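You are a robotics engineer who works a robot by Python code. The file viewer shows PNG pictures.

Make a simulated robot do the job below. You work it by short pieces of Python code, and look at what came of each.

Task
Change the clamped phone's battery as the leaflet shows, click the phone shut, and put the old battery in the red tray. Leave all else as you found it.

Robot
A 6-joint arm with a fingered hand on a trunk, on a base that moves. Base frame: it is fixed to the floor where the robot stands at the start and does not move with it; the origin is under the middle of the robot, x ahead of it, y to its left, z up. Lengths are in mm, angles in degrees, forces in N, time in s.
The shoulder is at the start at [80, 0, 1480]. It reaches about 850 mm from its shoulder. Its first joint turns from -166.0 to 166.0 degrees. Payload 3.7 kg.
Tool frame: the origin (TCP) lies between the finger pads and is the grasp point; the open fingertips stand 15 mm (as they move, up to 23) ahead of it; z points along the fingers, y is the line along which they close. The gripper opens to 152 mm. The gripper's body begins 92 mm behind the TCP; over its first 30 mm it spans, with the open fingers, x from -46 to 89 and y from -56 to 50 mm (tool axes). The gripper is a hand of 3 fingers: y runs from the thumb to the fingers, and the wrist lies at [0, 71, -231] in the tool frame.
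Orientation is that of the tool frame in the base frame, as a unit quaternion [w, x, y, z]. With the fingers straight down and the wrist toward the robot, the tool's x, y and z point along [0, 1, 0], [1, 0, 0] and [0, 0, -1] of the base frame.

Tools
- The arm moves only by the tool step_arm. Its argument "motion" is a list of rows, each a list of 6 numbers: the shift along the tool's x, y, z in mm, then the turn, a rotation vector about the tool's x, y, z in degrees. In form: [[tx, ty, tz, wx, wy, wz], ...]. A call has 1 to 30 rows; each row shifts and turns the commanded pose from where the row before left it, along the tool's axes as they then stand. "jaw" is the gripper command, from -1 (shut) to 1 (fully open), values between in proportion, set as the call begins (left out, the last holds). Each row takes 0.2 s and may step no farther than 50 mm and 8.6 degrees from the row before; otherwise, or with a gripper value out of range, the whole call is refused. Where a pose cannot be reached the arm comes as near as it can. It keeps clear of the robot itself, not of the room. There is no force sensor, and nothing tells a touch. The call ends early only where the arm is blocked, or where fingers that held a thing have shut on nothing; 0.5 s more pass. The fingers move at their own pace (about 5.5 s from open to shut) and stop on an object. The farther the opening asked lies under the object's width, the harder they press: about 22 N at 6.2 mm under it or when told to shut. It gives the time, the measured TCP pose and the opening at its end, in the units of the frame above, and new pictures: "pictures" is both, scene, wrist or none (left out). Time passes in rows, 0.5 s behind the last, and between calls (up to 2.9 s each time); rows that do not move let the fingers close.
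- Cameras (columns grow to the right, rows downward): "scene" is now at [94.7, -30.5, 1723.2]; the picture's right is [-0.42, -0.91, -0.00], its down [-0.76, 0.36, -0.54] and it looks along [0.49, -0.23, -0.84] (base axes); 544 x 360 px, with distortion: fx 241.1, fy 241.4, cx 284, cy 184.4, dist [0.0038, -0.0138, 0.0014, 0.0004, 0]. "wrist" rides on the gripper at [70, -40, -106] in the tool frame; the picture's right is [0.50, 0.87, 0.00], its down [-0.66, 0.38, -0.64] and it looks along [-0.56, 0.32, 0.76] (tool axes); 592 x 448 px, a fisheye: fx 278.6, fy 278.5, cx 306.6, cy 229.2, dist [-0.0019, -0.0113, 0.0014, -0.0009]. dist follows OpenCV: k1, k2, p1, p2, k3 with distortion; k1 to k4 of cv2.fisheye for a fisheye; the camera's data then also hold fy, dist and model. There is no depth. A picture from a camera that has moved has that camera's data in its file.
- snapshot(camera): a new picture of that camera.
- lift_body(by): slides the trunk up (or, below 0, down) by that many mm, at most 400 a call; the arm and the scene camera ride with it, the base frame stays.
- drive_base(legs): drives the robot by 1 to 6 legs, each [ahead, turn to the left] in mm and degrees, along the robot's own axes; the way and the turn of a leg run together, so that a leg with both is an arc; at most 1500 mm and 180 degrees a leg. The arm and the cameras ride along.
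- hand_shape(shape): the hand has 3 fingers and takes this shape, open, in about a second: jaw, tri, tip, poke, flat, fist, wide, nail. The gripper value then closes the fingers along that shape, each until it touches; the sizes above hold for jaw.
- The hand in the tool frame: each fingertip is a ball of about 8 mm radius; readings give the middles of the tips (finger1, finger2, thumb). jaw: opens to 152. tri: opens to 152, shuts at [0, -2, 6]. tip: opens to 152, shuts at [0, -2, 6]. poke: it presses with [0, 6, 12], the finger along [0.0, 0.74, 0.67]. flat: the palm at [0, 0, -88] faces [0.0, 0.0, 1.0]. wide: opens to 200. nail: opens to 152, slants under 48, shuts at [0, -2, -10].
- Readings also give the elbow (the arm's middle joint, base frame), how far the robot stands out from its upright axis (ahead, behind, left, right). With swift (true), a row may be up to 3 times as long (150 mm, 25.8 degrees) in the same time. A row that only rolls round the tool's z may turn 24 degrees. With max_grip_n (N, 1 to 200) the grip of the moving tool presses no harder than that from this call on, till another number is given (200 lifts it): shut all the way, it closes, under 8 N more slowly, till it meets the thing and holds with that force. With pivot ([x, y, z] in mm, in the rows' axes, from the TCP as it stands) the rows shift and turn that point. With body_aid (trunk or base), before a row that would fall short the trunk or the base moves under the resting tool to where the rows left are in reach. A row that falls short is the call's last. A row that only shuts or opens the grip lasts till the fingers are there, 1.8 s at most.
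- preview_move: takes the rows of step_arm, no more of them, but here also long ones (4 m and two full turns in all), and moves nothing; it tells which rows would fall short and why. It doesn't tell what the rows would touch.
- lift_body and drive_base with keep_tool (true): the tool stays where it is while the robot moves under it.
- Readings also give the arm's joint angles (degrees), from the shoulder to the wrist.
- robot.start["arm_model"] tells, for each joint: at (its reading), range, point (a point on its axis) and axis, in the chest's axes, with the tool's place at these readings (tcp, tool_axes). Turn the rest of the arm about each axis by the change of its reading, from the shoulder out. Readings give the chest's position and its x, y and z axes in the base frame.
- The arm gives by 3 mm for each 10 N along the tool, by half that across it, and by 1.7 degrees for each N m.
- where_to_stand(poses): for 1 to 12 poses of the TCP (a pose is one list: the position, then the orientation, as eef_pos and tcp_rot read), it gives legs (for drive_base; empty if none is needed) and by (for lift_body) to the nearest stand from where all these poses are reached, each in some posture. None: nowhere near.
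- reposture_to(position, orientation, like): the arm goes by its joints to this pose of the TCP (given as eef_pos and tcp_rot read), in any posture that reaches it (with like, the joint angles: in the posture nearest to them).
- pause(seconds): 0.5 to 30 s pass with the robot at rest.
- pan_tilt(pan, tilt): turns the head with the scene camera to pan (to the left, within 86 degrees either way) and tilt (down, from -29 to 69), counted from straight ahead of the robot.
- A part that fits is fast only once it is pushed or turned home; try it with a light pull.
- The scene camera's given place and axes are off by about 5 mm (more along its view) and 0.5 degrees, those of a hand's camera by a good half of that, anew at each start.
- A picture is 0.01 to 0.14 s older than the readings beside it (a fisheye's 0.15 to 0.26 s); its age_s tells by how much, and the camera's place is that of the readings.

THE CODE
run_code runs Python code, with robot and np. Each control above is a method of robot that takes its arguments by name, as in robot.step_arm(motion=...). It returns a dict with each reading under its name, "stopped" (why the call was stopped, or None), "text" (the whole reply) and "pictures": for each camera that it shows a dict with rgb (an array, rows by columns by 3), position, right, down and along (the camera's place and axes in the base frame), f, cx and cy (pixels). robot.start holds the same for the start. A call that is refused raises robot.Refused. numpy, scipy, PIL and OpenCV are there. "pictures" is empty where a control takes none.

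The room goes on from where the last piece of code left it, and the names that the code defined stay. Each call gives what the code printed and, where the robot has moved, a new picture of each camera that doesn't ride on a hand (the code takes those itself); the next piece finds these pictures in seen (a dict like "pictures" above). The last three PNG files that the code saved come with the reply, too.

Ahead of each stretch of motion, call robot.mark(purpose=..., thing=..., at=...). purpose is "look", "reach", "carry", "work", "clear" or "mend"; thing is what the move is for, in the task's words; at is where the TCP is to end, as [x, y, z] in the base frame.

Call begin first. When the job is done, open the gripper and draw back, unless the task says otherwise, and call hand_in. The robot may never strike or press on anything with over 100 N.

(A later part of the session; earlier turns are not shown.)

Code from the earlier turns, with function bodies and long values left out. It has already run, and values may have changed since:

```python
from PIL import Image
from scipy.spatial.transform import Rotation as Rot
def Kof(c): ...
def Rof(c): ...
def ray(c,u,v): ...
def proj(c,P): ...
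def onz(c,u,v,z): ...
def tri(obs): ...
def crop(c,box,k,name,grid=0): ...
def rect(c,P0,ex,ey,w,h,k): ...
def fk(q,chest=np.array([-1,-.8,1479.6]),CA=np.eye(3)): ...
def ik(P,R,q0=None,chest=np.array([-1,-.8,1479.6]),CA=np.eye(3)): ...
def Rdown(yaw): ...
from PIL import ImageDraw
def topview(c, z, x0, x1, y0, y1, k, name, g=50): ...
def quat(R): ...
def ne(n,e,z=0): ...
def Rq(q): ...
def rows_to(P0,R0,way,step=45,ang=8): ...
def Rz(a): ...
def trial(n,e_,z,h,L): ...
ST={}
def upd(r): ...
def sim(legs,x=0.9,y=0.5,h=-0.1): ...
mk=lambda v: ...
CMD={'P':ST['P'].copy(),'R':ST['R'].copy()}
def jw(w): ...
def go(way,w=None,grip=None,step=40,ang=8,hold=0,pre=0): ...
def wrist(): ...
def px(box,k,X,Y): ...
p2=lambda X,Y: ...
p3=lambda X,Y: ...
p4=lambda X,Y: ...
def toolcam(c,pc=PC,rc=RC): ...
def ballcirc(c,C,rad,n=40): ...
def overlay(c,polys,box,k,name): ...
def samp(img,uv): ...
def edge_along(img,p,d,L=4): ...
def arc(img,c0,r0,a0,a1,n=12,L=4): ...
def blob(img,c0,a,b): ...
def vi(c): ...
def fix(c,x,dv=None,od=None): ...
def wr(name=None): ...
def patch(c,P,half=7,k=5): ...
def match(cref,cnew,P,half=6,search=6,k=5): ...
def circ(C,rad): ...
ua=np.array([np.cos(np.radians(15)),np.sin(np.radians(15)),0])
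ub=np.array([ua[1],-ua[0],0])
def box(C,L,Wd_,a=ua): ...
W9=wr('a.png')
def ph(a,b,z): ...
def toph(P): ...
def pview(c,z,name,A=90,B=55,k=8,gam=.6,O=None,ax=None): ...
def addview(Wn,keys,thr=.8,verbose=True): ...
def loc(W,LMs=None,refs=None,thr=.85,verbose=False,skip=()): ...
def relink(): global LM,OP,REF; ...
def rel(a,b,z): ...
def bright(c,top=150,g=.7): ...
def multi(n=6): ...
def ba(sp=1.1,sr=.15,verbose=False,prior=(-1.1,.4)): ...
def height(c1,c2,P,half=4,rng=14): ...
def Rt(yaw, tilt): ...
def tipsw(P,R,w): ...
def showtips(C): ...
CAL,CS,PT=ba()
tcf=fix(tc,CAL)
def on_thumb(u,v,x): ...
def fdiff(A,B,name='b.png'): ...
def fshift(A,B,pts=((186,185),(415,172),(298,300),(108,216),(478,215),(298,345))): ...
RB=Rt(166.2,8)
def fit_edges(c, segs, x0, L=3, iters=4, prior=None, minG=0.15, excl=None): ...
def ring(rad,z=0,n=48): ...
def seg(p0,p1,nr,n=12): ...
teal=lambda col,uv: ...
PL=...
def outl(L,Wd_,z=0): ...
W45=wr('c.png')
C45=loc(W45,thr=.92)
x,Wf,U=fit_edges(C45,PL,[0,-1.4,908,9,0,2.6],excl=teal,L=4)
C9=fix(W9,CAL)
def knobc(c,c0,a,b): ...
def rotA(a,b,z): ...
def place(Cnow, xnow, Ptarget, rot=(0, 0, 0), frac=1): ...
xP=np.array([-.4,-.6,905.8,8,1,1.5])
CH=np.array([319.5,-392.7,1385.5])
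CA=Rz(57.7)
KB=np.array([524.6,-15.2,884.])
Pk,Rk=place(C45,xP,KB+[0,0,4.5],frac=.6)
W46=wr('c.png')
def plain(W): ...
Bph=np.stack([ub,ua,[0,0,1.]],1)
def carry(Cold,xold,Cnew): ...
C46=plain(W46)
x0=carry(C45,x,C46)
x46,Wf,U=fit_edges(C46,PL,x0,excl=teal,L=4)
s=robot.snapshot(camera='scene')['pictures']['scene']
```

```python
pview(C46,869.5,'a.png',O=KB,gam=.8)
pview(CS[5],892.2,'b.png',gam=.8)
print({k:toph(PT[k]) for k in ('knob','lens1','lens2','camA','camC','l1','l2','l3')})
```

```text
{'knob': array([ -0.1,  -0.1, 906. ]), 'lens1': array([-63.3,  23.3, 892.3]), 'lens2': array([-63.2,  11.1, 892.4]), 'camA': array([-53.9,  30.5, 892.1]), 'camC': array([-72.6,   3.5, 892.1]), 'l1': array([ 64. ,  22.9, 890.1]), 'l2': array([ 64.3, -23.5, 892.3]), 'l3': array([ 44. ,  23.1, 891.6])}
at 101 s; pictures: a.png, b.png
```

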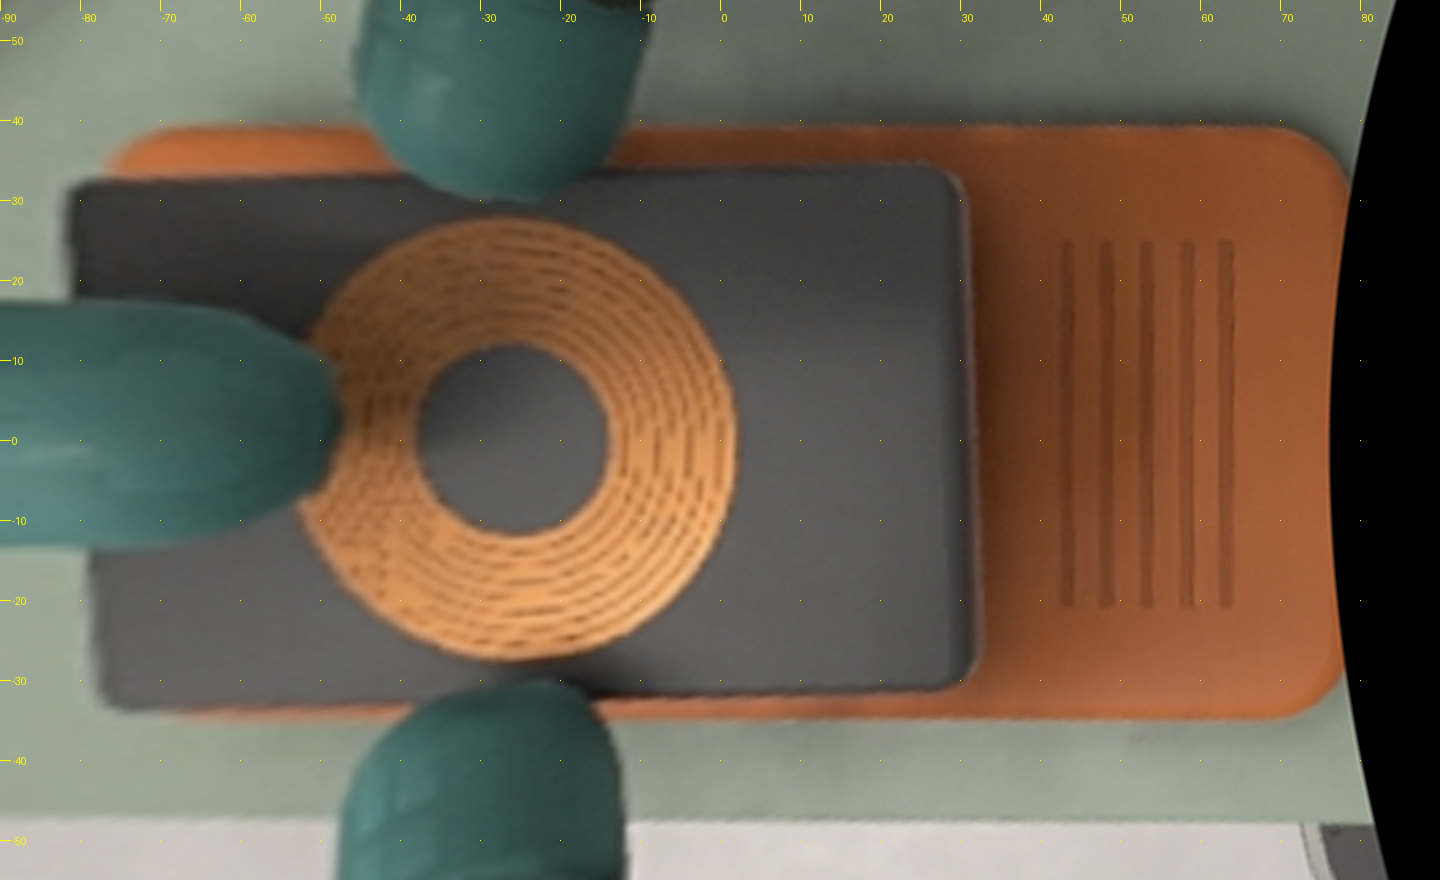

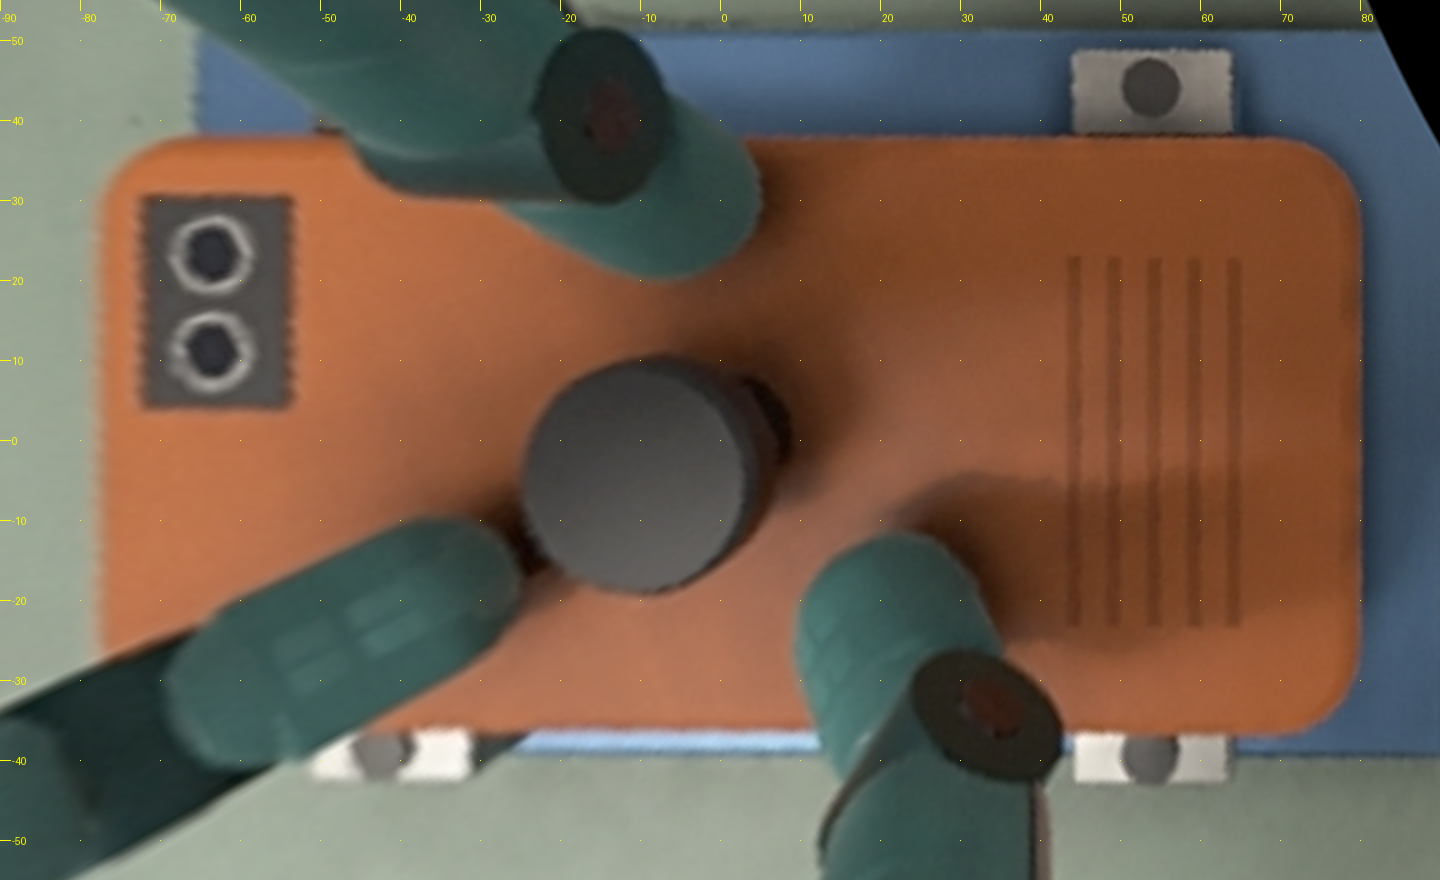

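```python
r=go([(rel(2,0,-8.5),Rk,2.9)],hold=1)
W47=wr();C47=plain(W47);x47,_,_=fit_edges(C47,PL,carry(C46,x46,C47),excl=teal);print(carry(C46,x46,C47))
robot.mark(purpose='clear',thing="the coil plate",at=list(map(float,rel(0,0,30))))
r=go([(rel(0,0,4),Rk,2)],w=68,grip=200,pre=2,hold=2)
W48=wr('a.png');C48=plain(W48);x48,_,_=fit_edges(C48,PL,[-205,-44,888,0,0,1],excl=teal,L=4)
```

```text
t 102.1 P [521.3   0.5 889.4] yaw 165.5 tilt [-7.1  5.9] w 37.9 q [-11.7, 8.9, 0.0, 104.7, -32.0, -104.1, -104.9] chest [319.7, -391.8, 1384.6] stop None
   err [0.7 1.6 2.5] [0.  0.6 0.2] tips [[31.5, 18.3, -3.9], [2.8, -2.4, -17.6], [0.0, -34.8, -7.1]]
    ["joints allow a turn about the tool's z of: [20.0, -70.0]"]
   cam-derived TCP [522.7   0.7 889.5] yaw 165.47 tilt [-7.3  6. ]
   fit [-202.68  -44.11  889.94    2.23    0.87    2.37] n 115 med px 0.10929692995894848
[-203.7  -44.2  888.7    2.4    2.6    1. ]
t 104.9 P [519.7   1.1 892.1] yaw 165.5 tilt [-7.1  5.9] w 68.3 q [-11.8, 9.1, 0.0, 105.5, -32.2, -104.9, -105.3] chest [319.7, -391.8, 1384.6] stop None
   err [-0.9  2.2  1.2] [0.  0.6 0.2] tips [[35.8, 20.7, 3.5], [-36.1, 21.6, 4.1], [-0.6, -41.8, 4.3]]
    ["joints allow a turn about the tool's z of: [10.0, -70.0]"]
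   cam-derived TCP [522.7   0.  892.1] yaw 165.36 tilt [-7.3  6. ]
   fit [-201.    -44.46  886.63    0.02   -0.51    3.39] n 120 med px 0.10768365067848044
at 105 s; pictures: scene, a.png
```

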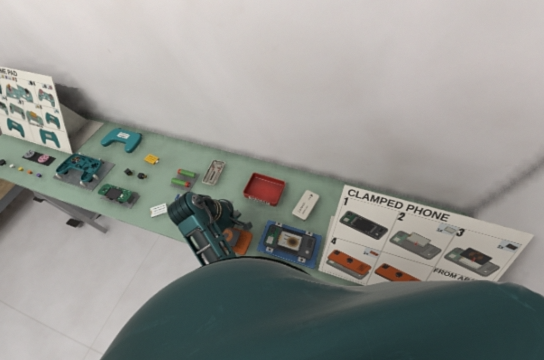

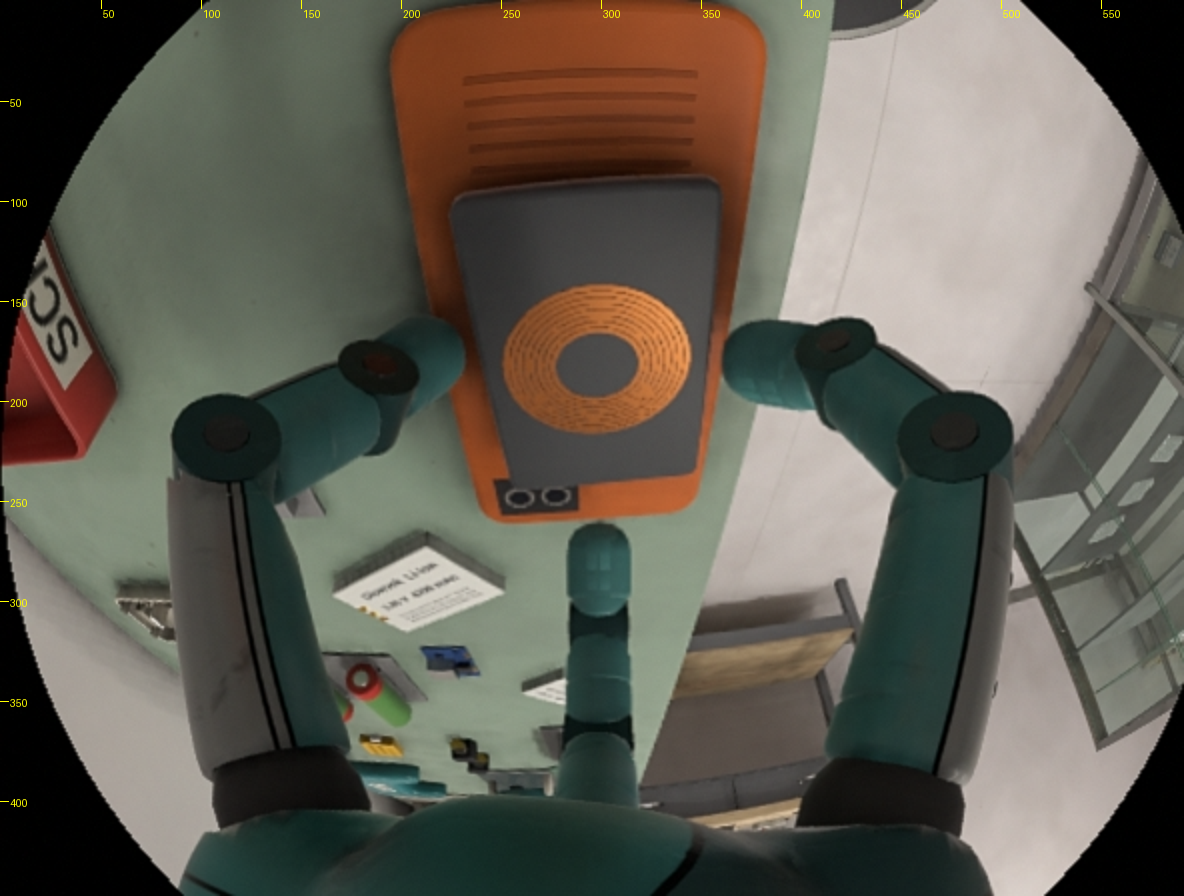

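```python
RB=Rt(165,8)
go([(rel(0,0,24),Rk,12)])
robot.mark(purpose='reach',thing="the old battery in the phone",at=list(map(float,ph(-16,0,884))))
go([(ph(-50,-8,915),RB,35)],w=57,hold=2)
W49=wr('b.png');C49=loc(W49,thr=.9)
go([(ph(-16,-.5,905),RB,20),(ph(-16,-.5,897),RB,8)],hold=2)
W50=wr('c.png');C50=loc(W50,thr=.92);showtips(C50);pview(C50,886,'a.png',gam=.5)
```

```text
t 105.7 P [520.6   1.7 917.8] yaw 165.5 tilt [-7.1  6.1] w 68.2 q [-11.8, 10.4, 0.0, 109.3, -33.0, -109.1, -108.2] chest [319.7, -391.8, 1384.6] stop None
   err [-0.   2.8  2.9] [0.2 0.5 0.2] tips [[35.8, 20.7, 3.5], [-36.1, 21.6, 4.1], [-0.6, -41.8, 4.3]]
    ["joints allow a turn about the tool's z of: [10.0, -70.0]"]
t 107.6 P [ 600.7 -153.3  916.5] yaw 165.3 tilt [-2.5  7.7] w 56.3 q [16.2, -6.1, 0.0, 127.6, -25.8, -94.7, -129.3] chest [319.8, -392.1, 1384.6] stop None
   err [-0.5  0.8  1.5] [0.  0.4 0. ] tips [[31.4, 17.7, -4.3], [-31.9, 18.6, -4.4], [0.3, -36.8, -4.4]]
    ["joints allow a turn about the tool's z of: [30.0, -40.0]"]
   cam-derived TCP [ 601.1 -152.8  917. ] yaw 165.31 tilt [-2.6  7.7]
   loc n 2 dv [-0.19 -0.4  -1.44 -0.04 -0.01  0.04] res 0.91 TCP(ph) [-50.87  -8.15 915.52] yaw 165.35 tilt(a,b) [-8.04 -0.56] true-cmd [-0.87 -0.15  0.52]
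t 108.7 P [ 616.5 -184.4  897.6] yaw 165.1 tilt [-2.5  7.8] w 56.3 q [24.7, -8.3, 0.0, 125.5, -21.8, -87.9, -134.4] chest [319.9, -392.0, 1384.6] stop None
   err [-0.8  0.6  0.6] [ 0.   0.4 -0.1] tips [[31.4, 17.7, -4.3], [-31.9, 18.6, -4.4], [0.3, -36.8, -4.4]]
    ["joints allow a turn about the tool's z of: [40.0, -30.0]"]
   cam-derived TCP [ 618.1 -185.5  898.3] yaw 165.40 tilt [-2.7  7.6]
   loc n 7 dv [-0.17  0.85 -1.38 -0.02  0.07 -0.16] res 0.38 TCP(ph) [-16.16   0.39 896.93] yaw 165.24 tilt(a,b) [-8.01 -0.66] true-cmd [-0.16  0.89 -0.07]
   tips(ph) [array([  2.6, -30.6, 899. ]), array([-52.1,   0.3, 906.4]), array([  2.9,  32.1, 898.3])]
at 109 s; pictures: scene, b.png, c.png, a.png
```

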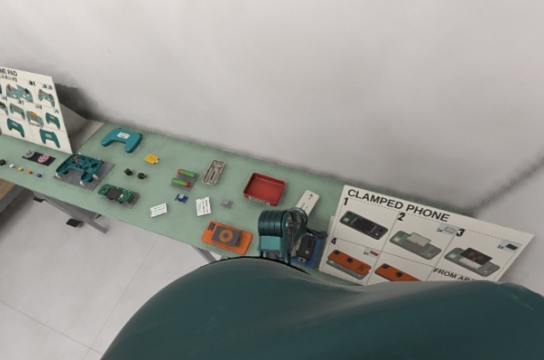

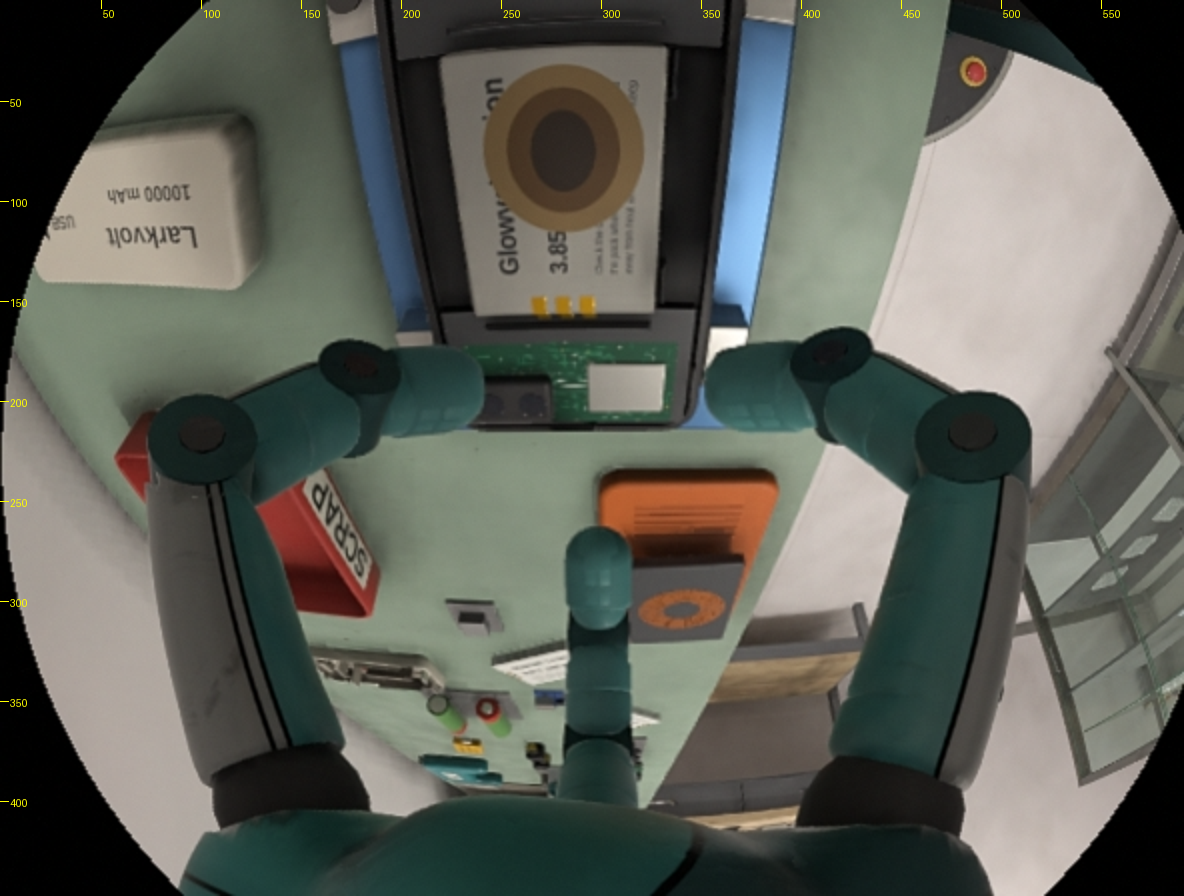

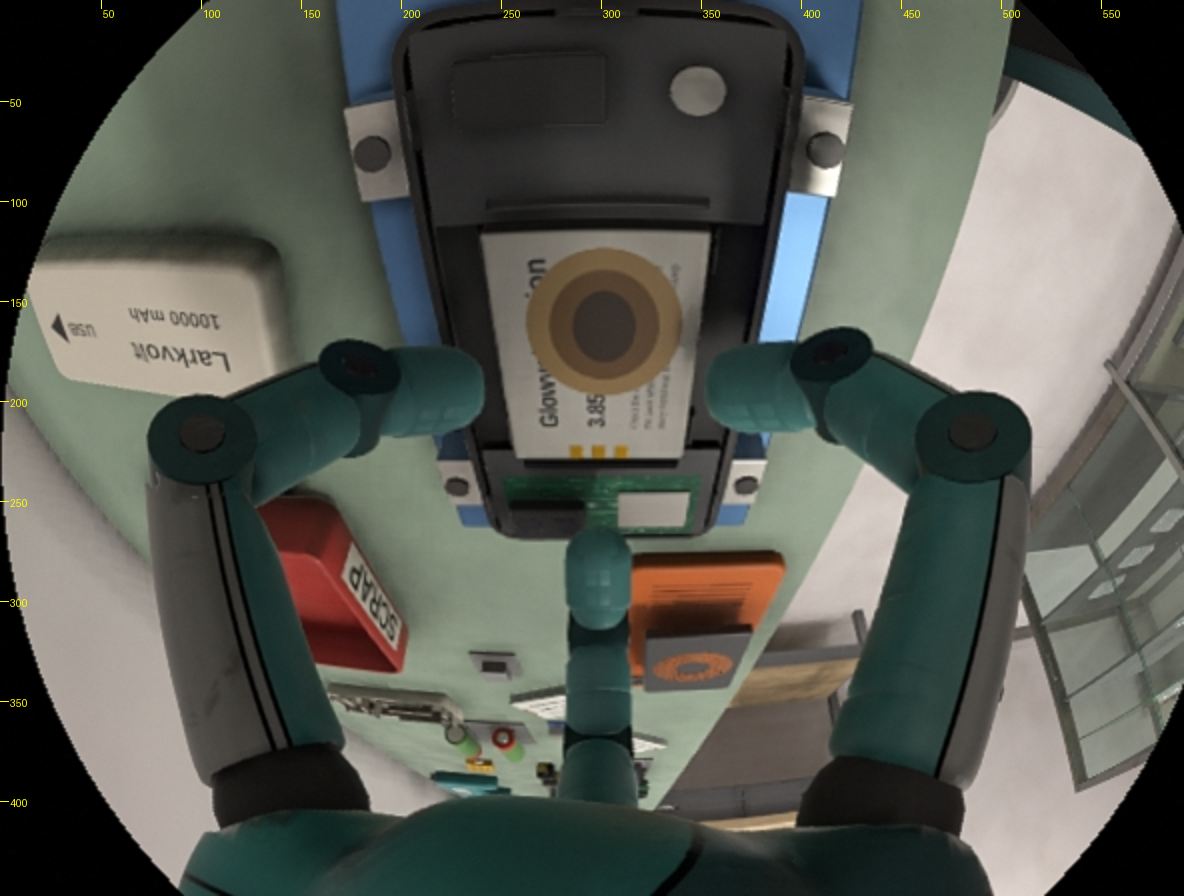

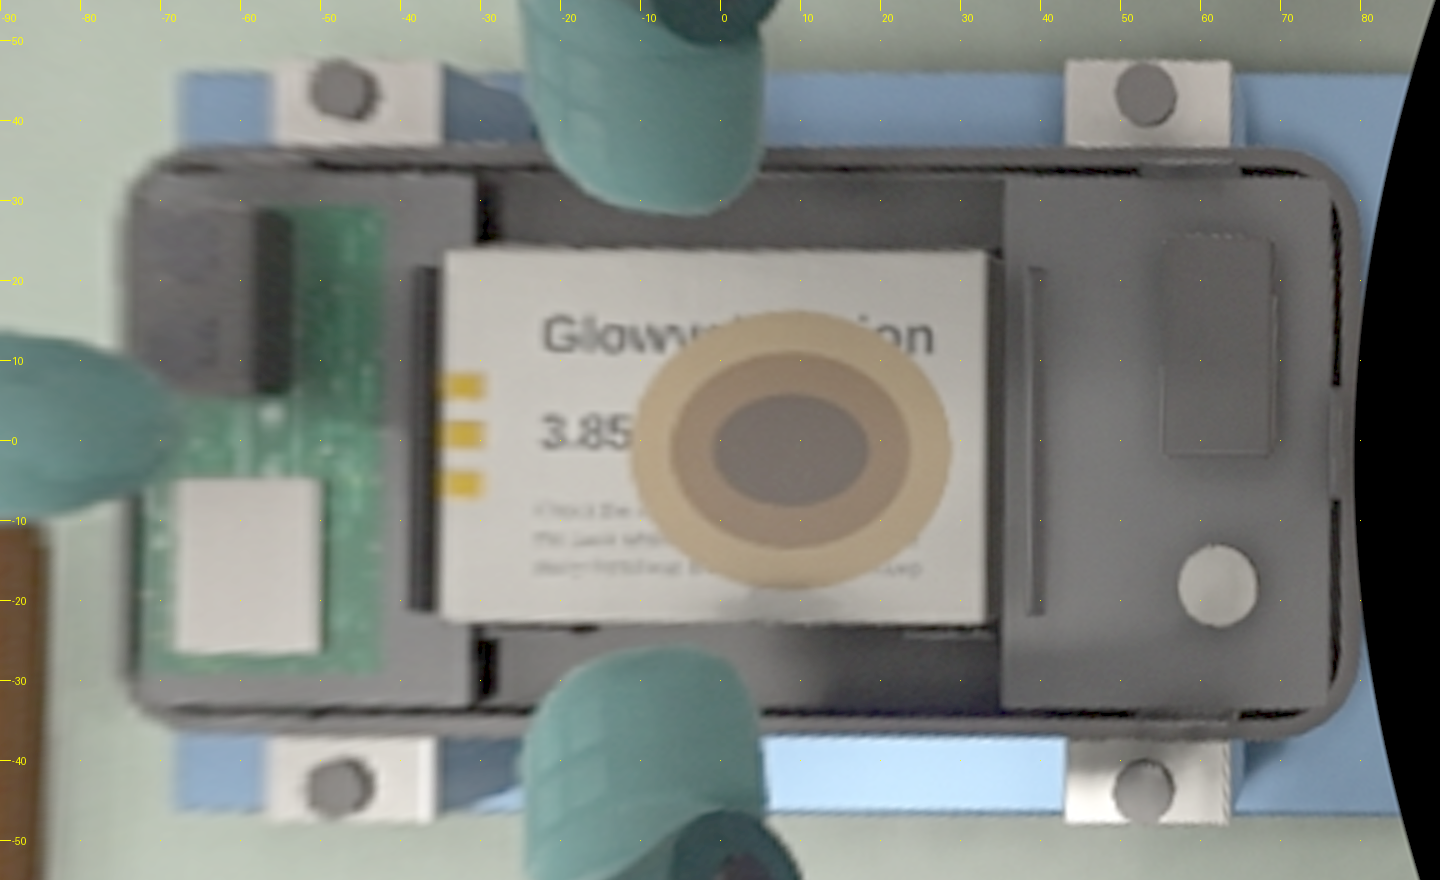

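```python
import inspect
print(CMD)
print({k:v for k,v in ST.items() if k not in ('pictures','text')})
W51=wr('w51.png')
```

```text
{'P': array([ 617.3, -185. ,  897. ]), 'R': array([[-0.3, -1. , -0. ],
       [-1. ,  0.3,  0.1],
       [-0.1,  0.1, -1. ]])}
{'P': array([ 616.5, -184.4,  897.6]), 'R': array([[-0.3, -1. , -0. ],
       [-1. ,  0.3,  0.1],
       [-0.1,  0.1, -1. ]]), 'r': {'stopped': None, 'text': "time: 108.7\neef_pos: [616.5, -184.4, 897.6]\ntcp_rot: [0.024, -0.606, 0.792, 0.067]\ngrip_width: 56.3\nshape: nail\nfingertips: [[31.4, 17.7, -4.3], [-31.9, 18.6, -4.4], [0.3, -36.8, -4.4]]\njoint angles: [24.7, -8.3, 0.0, 125.5, -21.8, -87.9, -134.4]\nelbow: [347.7, -331.6, 1041.9]\njoints allow a turn about the tool's z of: [40.0, -30.0]\ntrunk travel left (down, up): [-746.0, 94.0]\nrobot x, y, heading: [317.2, -393.2, 57.7]\nstands out: [394.0, 268.0, 304.0, 304.0]\nchest position: [319.9, -392.0, 1384.6]\nchest axes: [[0.5339, 0.8456, 0.0], [-0.8456, 0.5339, 0.0001], [0.0001, -0.0001, 1.0]]\nhead pan, tilt: [-25.1, 57.4]", 'time': 108.7, 'eef_pos': [616.5, -184.4, 897.6], 'tcp_rot': [0.024, -0.606, 0.792, 0.067], 'grip_width': 56.3, 'shape': 'nail', 'fingertips': [[31.4, 17.7, -4.3], [-31.9, 18.6, -4.4], [0.3, -36.8, -4.4]], 'joint angles': [24.7, -8.3, 0.0, 125.5, -21.8, -87.9, -134.4], 'elbow': [347.7, -331.6, 1041.9], "joints allow a turn about the tool's z of": [40.0, -30.0], 'trunk travel left (down, up)': [-746.0, 94.0], 'robot x, y, heading': [317.2, -393.2, 57.7], 'stands out': [394.0, 268.0, 304.0, 304.0], 'chest position': [319.9, -392.0, 1384.6], 'chest axes': [[0.5339, 0.8456, 0.0], [-0.8456, 0.5339, 0.0001], [0.0001, -0.0001, 1.0]], 'head pan, tilt': [-25.1, 57.4], 'pictures': {}}}
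   cam-derived TCP [ 618.1 -185.5  898.3] yaw 165.40 tilt [-2.7  7.6]
at 109 s; pictures: w51.png
```

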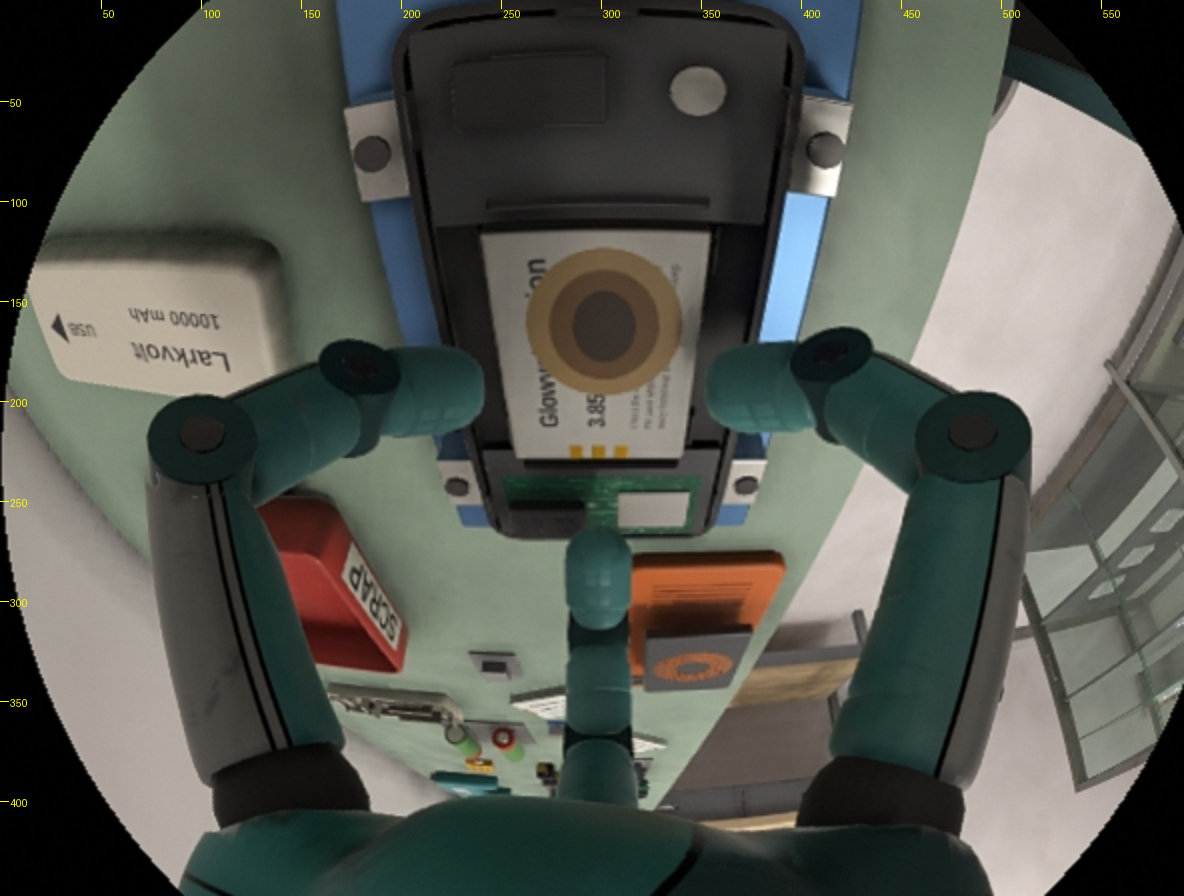

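```python
C51=loc(W51,thr=.92);showtips(C51)
Pg=ph(-16.5,-0.7,884)
robot.mark(purpose='reach',thing='the old battery',at=[float(v) for v in Pg])
go([(Pg,RB,5)],hold=1)
W52=wr('w52.png');C52=loc(W52,thr=.92);showtips(C52)
```

```text
loc n 7 dv [-0.17  0.85 -1.38 -0.02  0.07 -0.16] res 0.38 TCP(ph) [-16.16   0.39 896.93] yaw 165.24 tilt(a,b) [-8.01 -0.66] true-cmd [-0.16  0.89 -0.07]
   tips(ph) [array([  2.6, -30.6, 899. ]), array([-52.1,   0.3, 906.4]), array([  2.9,  32.1, 898.3])]
t 110.0 P [ 616.7 -183.2  887.8] yaw 165.2 tilt [-2.3  7.6] w 56.1 q [24.3, -8.9, 0.0, 123.6, -22.2, -85.3, -133.0] chest [319.2, -392.1, 1385.6] stop None
   err [-0.3  1.4  3.8] [-0.1  0.2 -0.1] tips [[31.4, 18.2, -4.5], [-31.9, 18.6, -4.4], [0.4, -35.0, -4.6]]
    ["joints allow a turn about the tool's z of: [40.0, -30.0]"]
   cam-derived TCP [ 617.2 -183.6  887.1] yaw 165.37 tilt [-2.2  7.7]
   loc n 6 dv [ 0.08 -0.2  -1.21 -0.03  0.13 -0.15] res 0.46 TCP(ph) [-17.23  -0.18 885.93] yaw 165.22 tilt(a,b) [-7.97 -0.25] true-cmd [-0.73  0.52  1.93]
   tips(ph) [array([  1.3, -31.6, 888. ]), array([-53.2,  -0.3, 895.4]), array([  1.1,  29.9, 887.9])]
at 110 s; pictures: scene, w52.png
```

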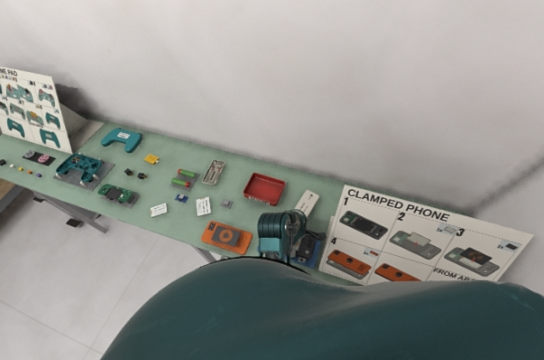

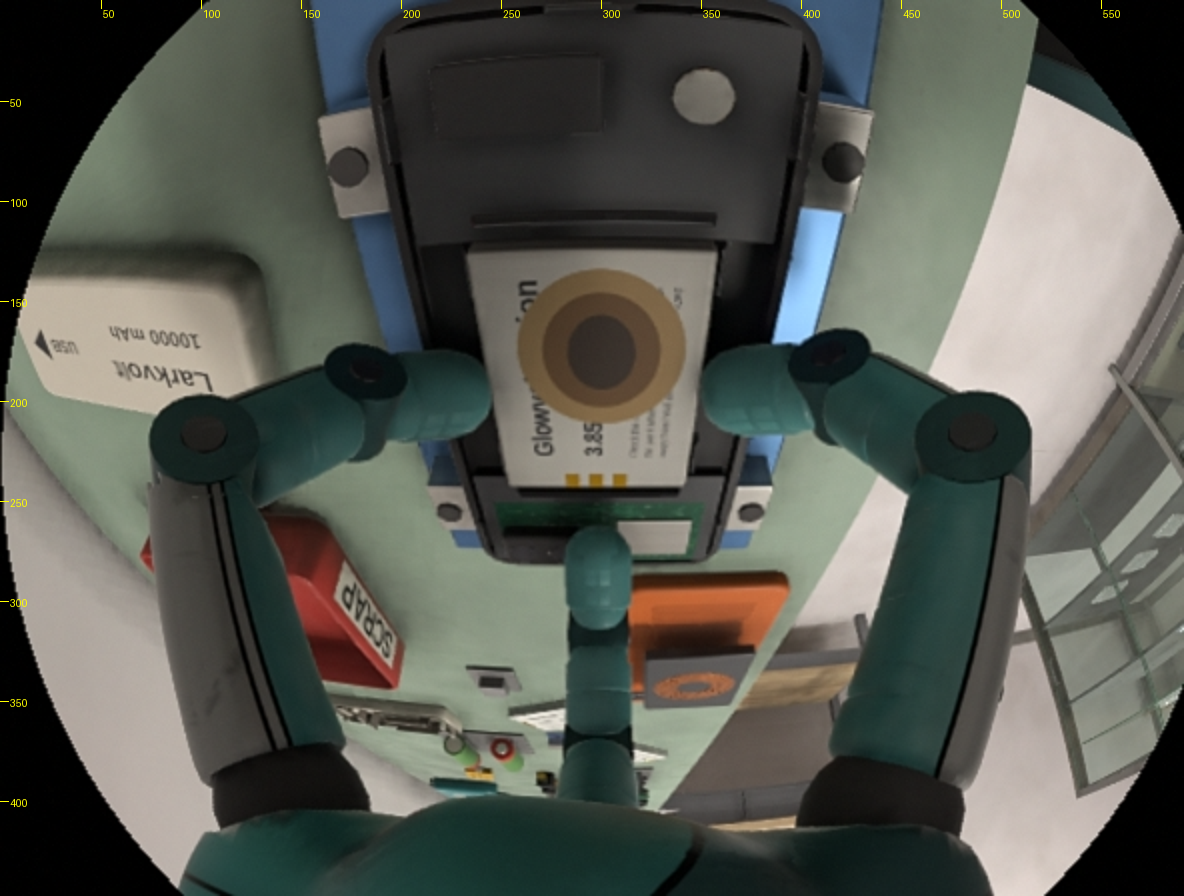

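```python
go([(rel(0,0,-1.5),RB,5)],w=0,grip=14,hold=2)
W53=wr('w53.png');C53=loc(W53,thr=.92);showtips(C53)
```

```text
t 111.1 P [ 617.3 -184.   885.4] yaw 165.1 tilt [-2.1  7.8] w 45.2 q [24.2, -9.1, 0.0, 123.3, -22.3, -84.8, -132.7] chest [319.2, -392.3, 1385.6] stop None
   err [0.3 0.6 2.9] [ 0.1  0.  -0.2] tips [[30.4, 16.8, -7.9], [-19.4, 11.8, -10.1], [0.5, -34.2, -7.0]]
    ["joints allow a turn about the tool's z of: [40.0, -30.0]"]
   cam-derived TCP [ 617.6 -183.6  885.1] yaw 165.24 tilt [-2.1  7.7]
   loc n 6 dv [-0.23 -0.33 -1.13 -0.02  0.15 -0.11] res 0.69 TCP(ph) [-17.03  -0.15 884.  ] yaw 165.13 tilt(a,b) [-7.97 -0.21] true-cmd [-0.53  0.55  1.5 ]
   tips(ph) [array([  1.8, -29.9, 889.4]), array([-38.1,  -0.6, 897.2]), array([  1.4,  29.2, 888.4])]
at 111 s; pictures: scene, w53.png
```

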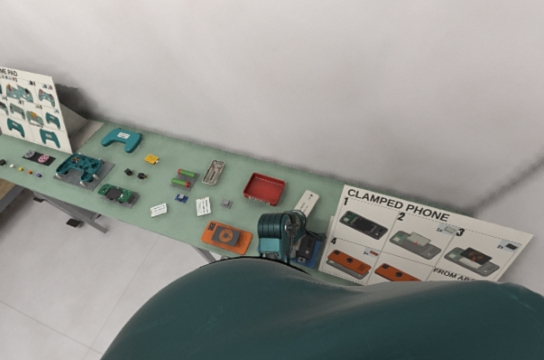

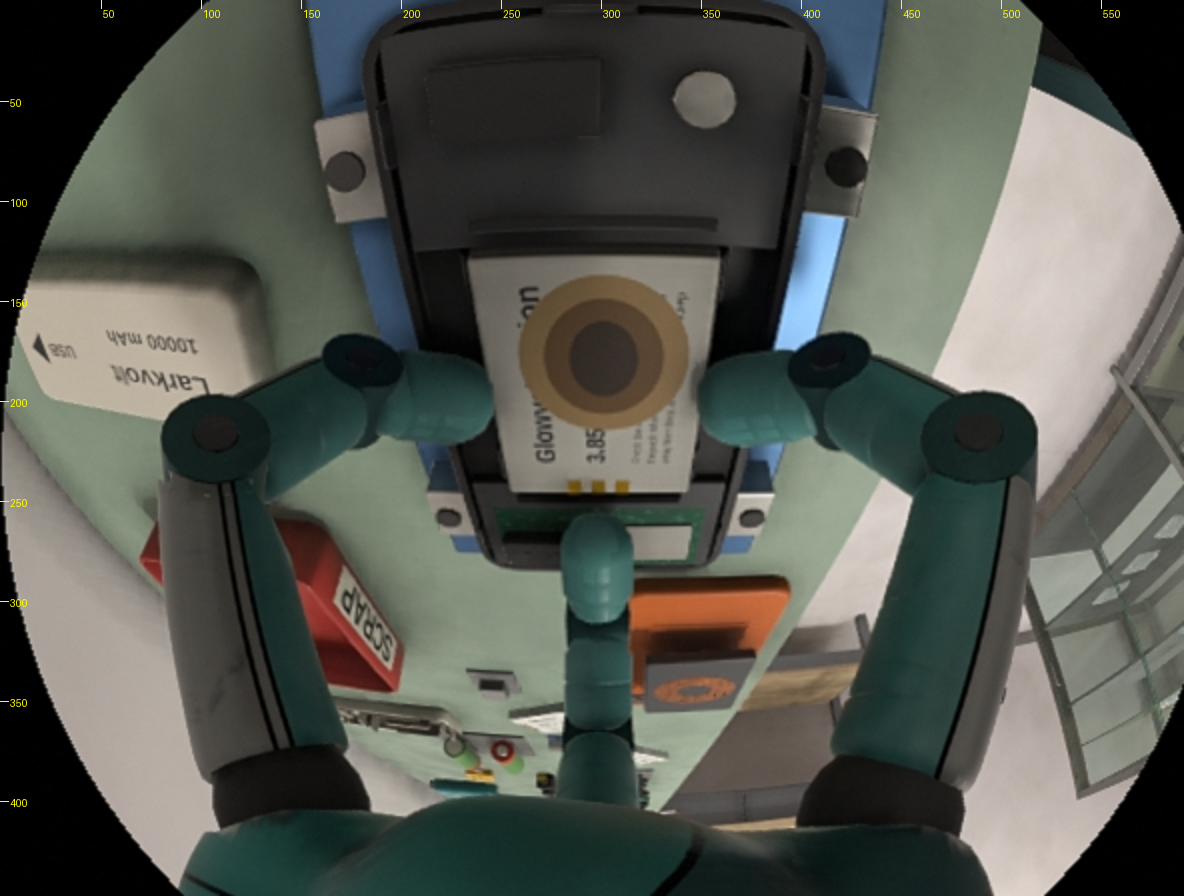

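```python
Pg=rel(0,0,24)
robot.mark(purpose='work',thing='the old battery',at=[float(v) for v in Pg])
go([(Pg,RB,4)],hold=1)
W54=wr('w54.png');C54=loc(W54,thr=.92);showtips(C54)
```

```text
t 113.0 P [ 617.  -182.4  907.9] yaw 165.4 tilt [-2.6  7.7] w 14.3 q [24.5, -7.5, 0.0, 127.1, -21.9, -90.1, -135.1] chest [320.6, -392.8, 1385.2] stop None
   err [0.  2.2 1.4] [-0.   0.5  0.1] tips [[19.2, 11.1, -9.7], [-3.9, 1.9, -10.3], [0.4, -18.2, -9.4]]
    ["joints allow a turn about the tool's z of: [40.0, -30.0]"]
   cam-derived TCP [ 618.3 -183.5  908.8] yaw 165.33 tilt [-2.6  7.7]
   loc n 5 dv [-0.41 -0.19 -1.4  -0.04  0.06 -0.05] res 0.74 TCP(ph) [-17.14   0.4  907.38] yaw 165.28 tilt(a,b) [-8.05 -0.62] true-cmd [-0.64  1.1   0.88]
   tips(ph) [array([ -4.8, -18.7, 915.6]), array([-20. ,   0.8, 918.2]), array([ -6.5,  16.1, 915.2])]
at 113 s; pictures: scene, w54.png
```

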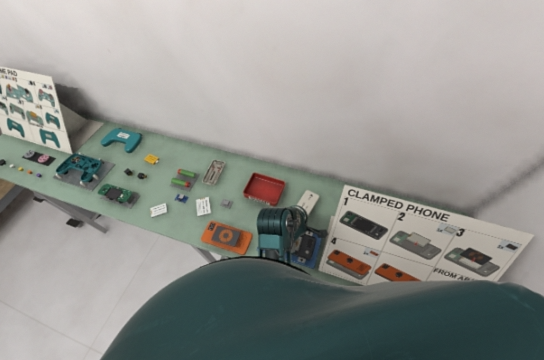

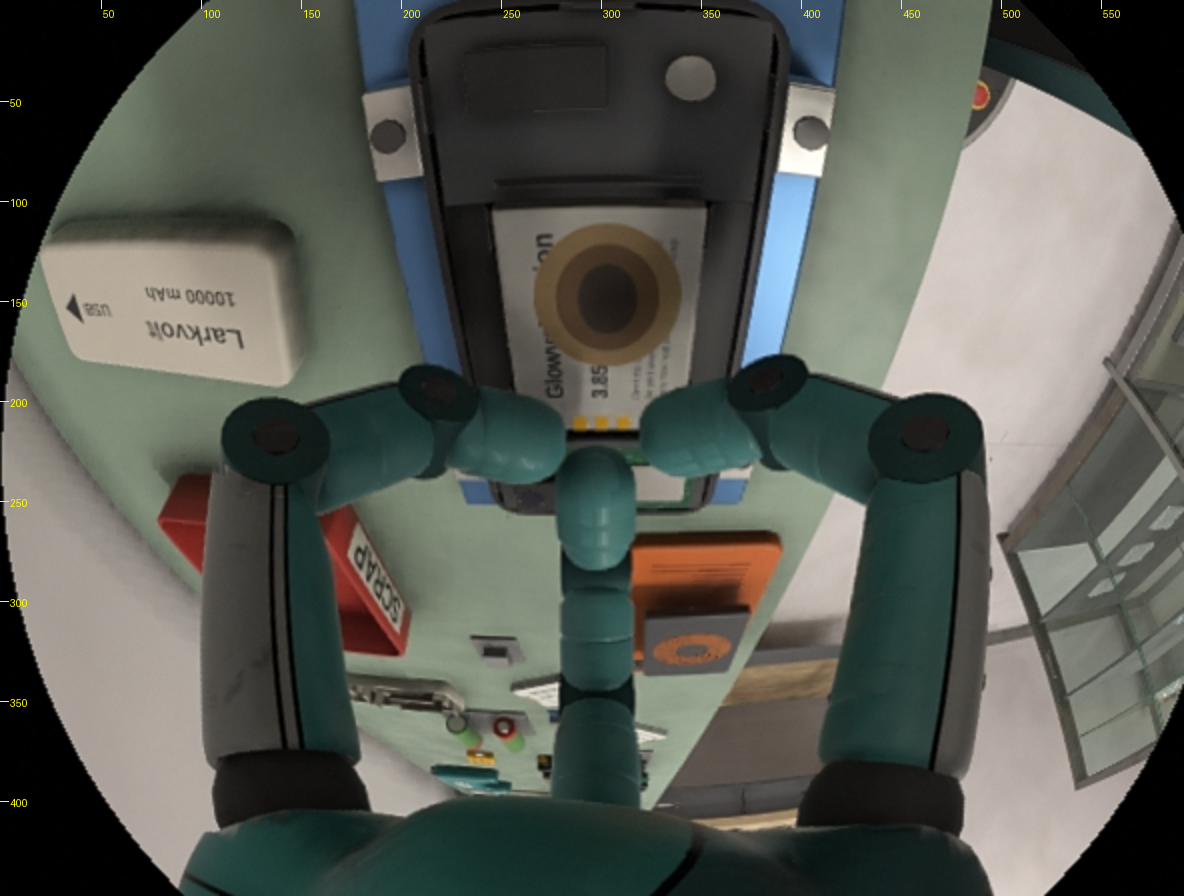

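```python
W55=wr();C55=loc(W55,thr=.92)
pview(C52,886,'a.png',A=55,B=45,k=9);pview(C53,886,'b.png',A=55,B=45,k=9);pview(C55,886,'c.png',A=55,B=45,k=9)
```

```text
cam-derived TCP [ 618.3 -183.5  908.8] yaw 165.33 tilt [-2.6  7.7]
   loc n 5 dv [-0.46 -0.24 -1.52 -0.04  0.06 -0.08] res 0.76 TCP(ph) [-17.1    0.4  907.26] yaw 165.25 tilt(a,b) [-8.05 -0.61] true-cmd [-0.6   1.1   0.76]
at 113 s; pictures: a.png, b.png, c.png
```

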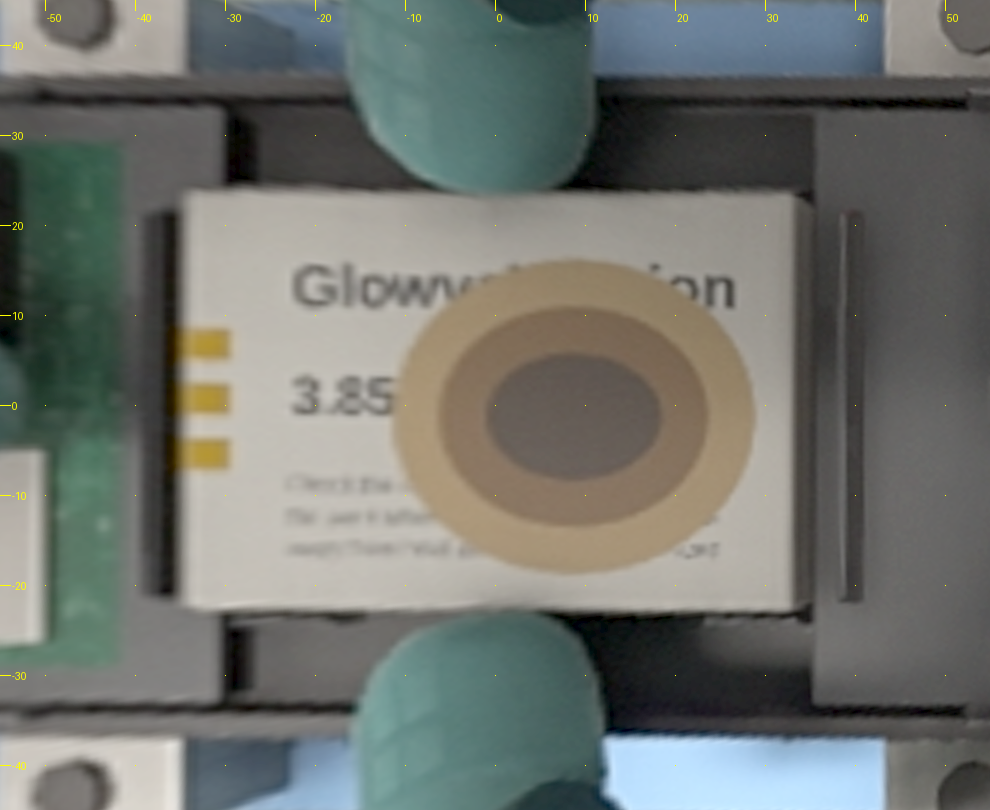

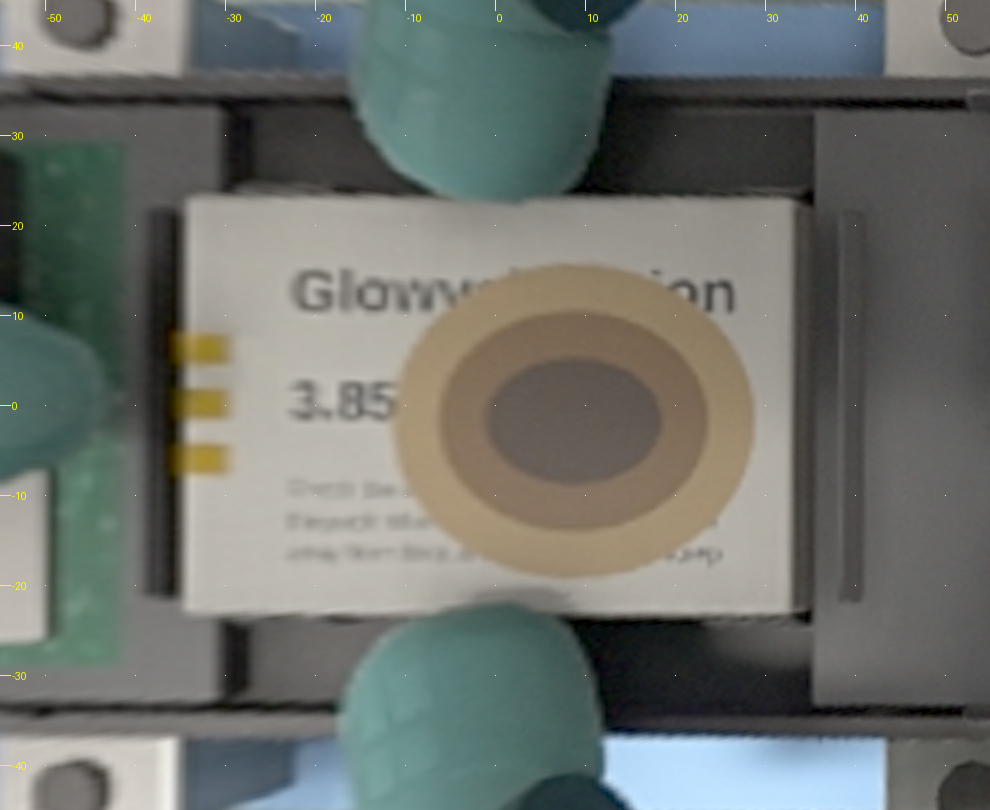

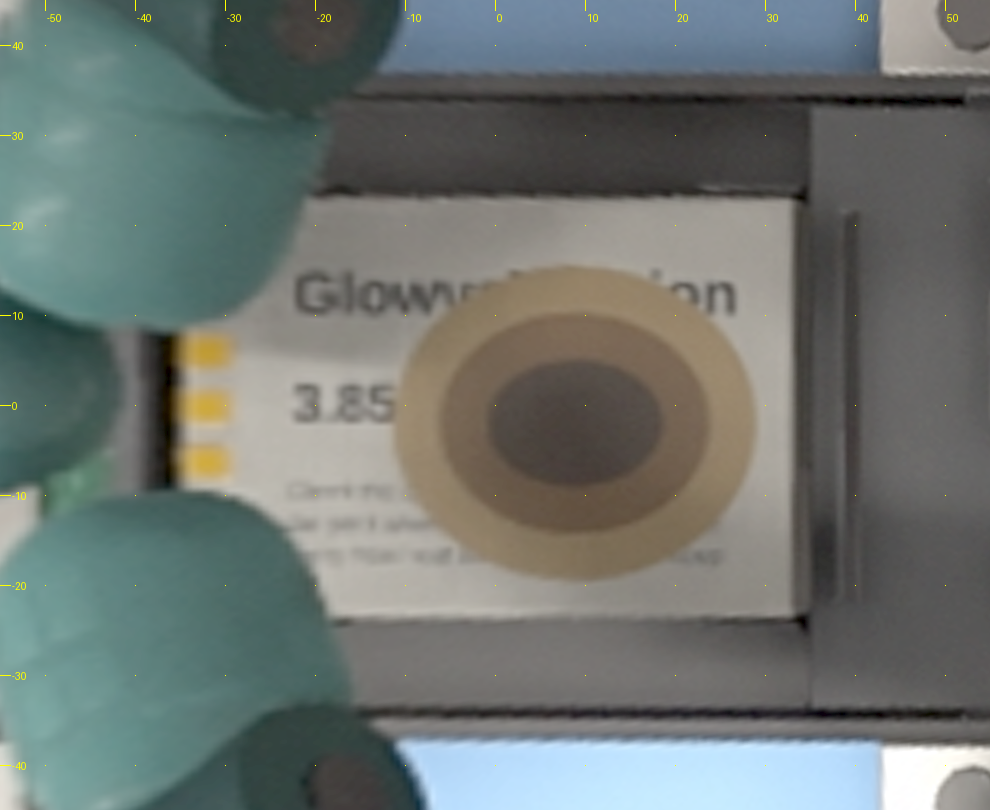

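```python
names=[k for k in globals() if k[0] in 'WC' and k[1:].isdigit()]
print(sorted(names,key=lambda s:(int(s[1:]),s)))
ims=[]
for n in ['W40','W41','W42','W43','W44','W45','W46','W47','W53']:
    if n in globals():
        c=globals()[n];im=Image.fromarray(c['rgb']).crop((130,80,470,340)).resize((680,520),Image.LANCZOS);ImageDraw.Draw(im).text((5,5),n+' '+str(np.round(toph(c['P']),1)),fill='yellow');ims.append(im)
M=Image.new('RGB',(680*3,520*3))
for i,im in enumerate(ims): M.paste(im,((i%3)*680,(i//3)*520))
M.save('a.png')
```

```text
['W0', 'W1', 'W2', 'W3', 'W4', 'W5', 'W6', 'W7', 'W8', 'C9', 'W9', 'W10', 'W11', 'C12', 'W12', 'C13', 'W13', 'C14', 'W14', 'C15', 'W15', 'C16', 'W16', 'C17', 'W17', 'C18', 'W18', 'C19', 'W19', 'C20', 'W20', 'C21', 'W21', 'C22', 'W22', 'C23', 'W23', 'C24', 'W24', 'C25', 'W25', 'W26', 'C27', 'W27', 'W28', 'C29', 'W29', 'C30', 'W30', 'C31', 'W31', 'C32', 'W32', 'C33', 'W33', 'C34', 'W34', 'C35', 'W35', 'C36', 'W36', 'C37', 'W37', 'C38', 'W38', 'C39', 'W39', 'C40', 'W40', 'C41', 'W41', 'C42', 'W42', 'C43', 'W43', 'C44', 'W44', 'C45', 'W45', 'C46', 'W46', 'C47', 'W47', 'C48', 'W48', 'C49', 'W49', 'C50', 'W50', 'C51', 'W51', 'C52', 'W52', 'C53', 'W53', 'C54', 'W54', 'C55', 'W55']
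at 113 s; pictures: none, as the robot has not moved
```

View a.png

```text
The path a.png is not an absolute path, it should start with `/`. Maybe you meant /a.png?
```

```python
import os;print(os.getcwd())
M.resize((1530,1170),Image.LANCZOS).save('m1.png')
```

```text
/workdir/runs/start0
at 113 s; pictures: m1.png
```

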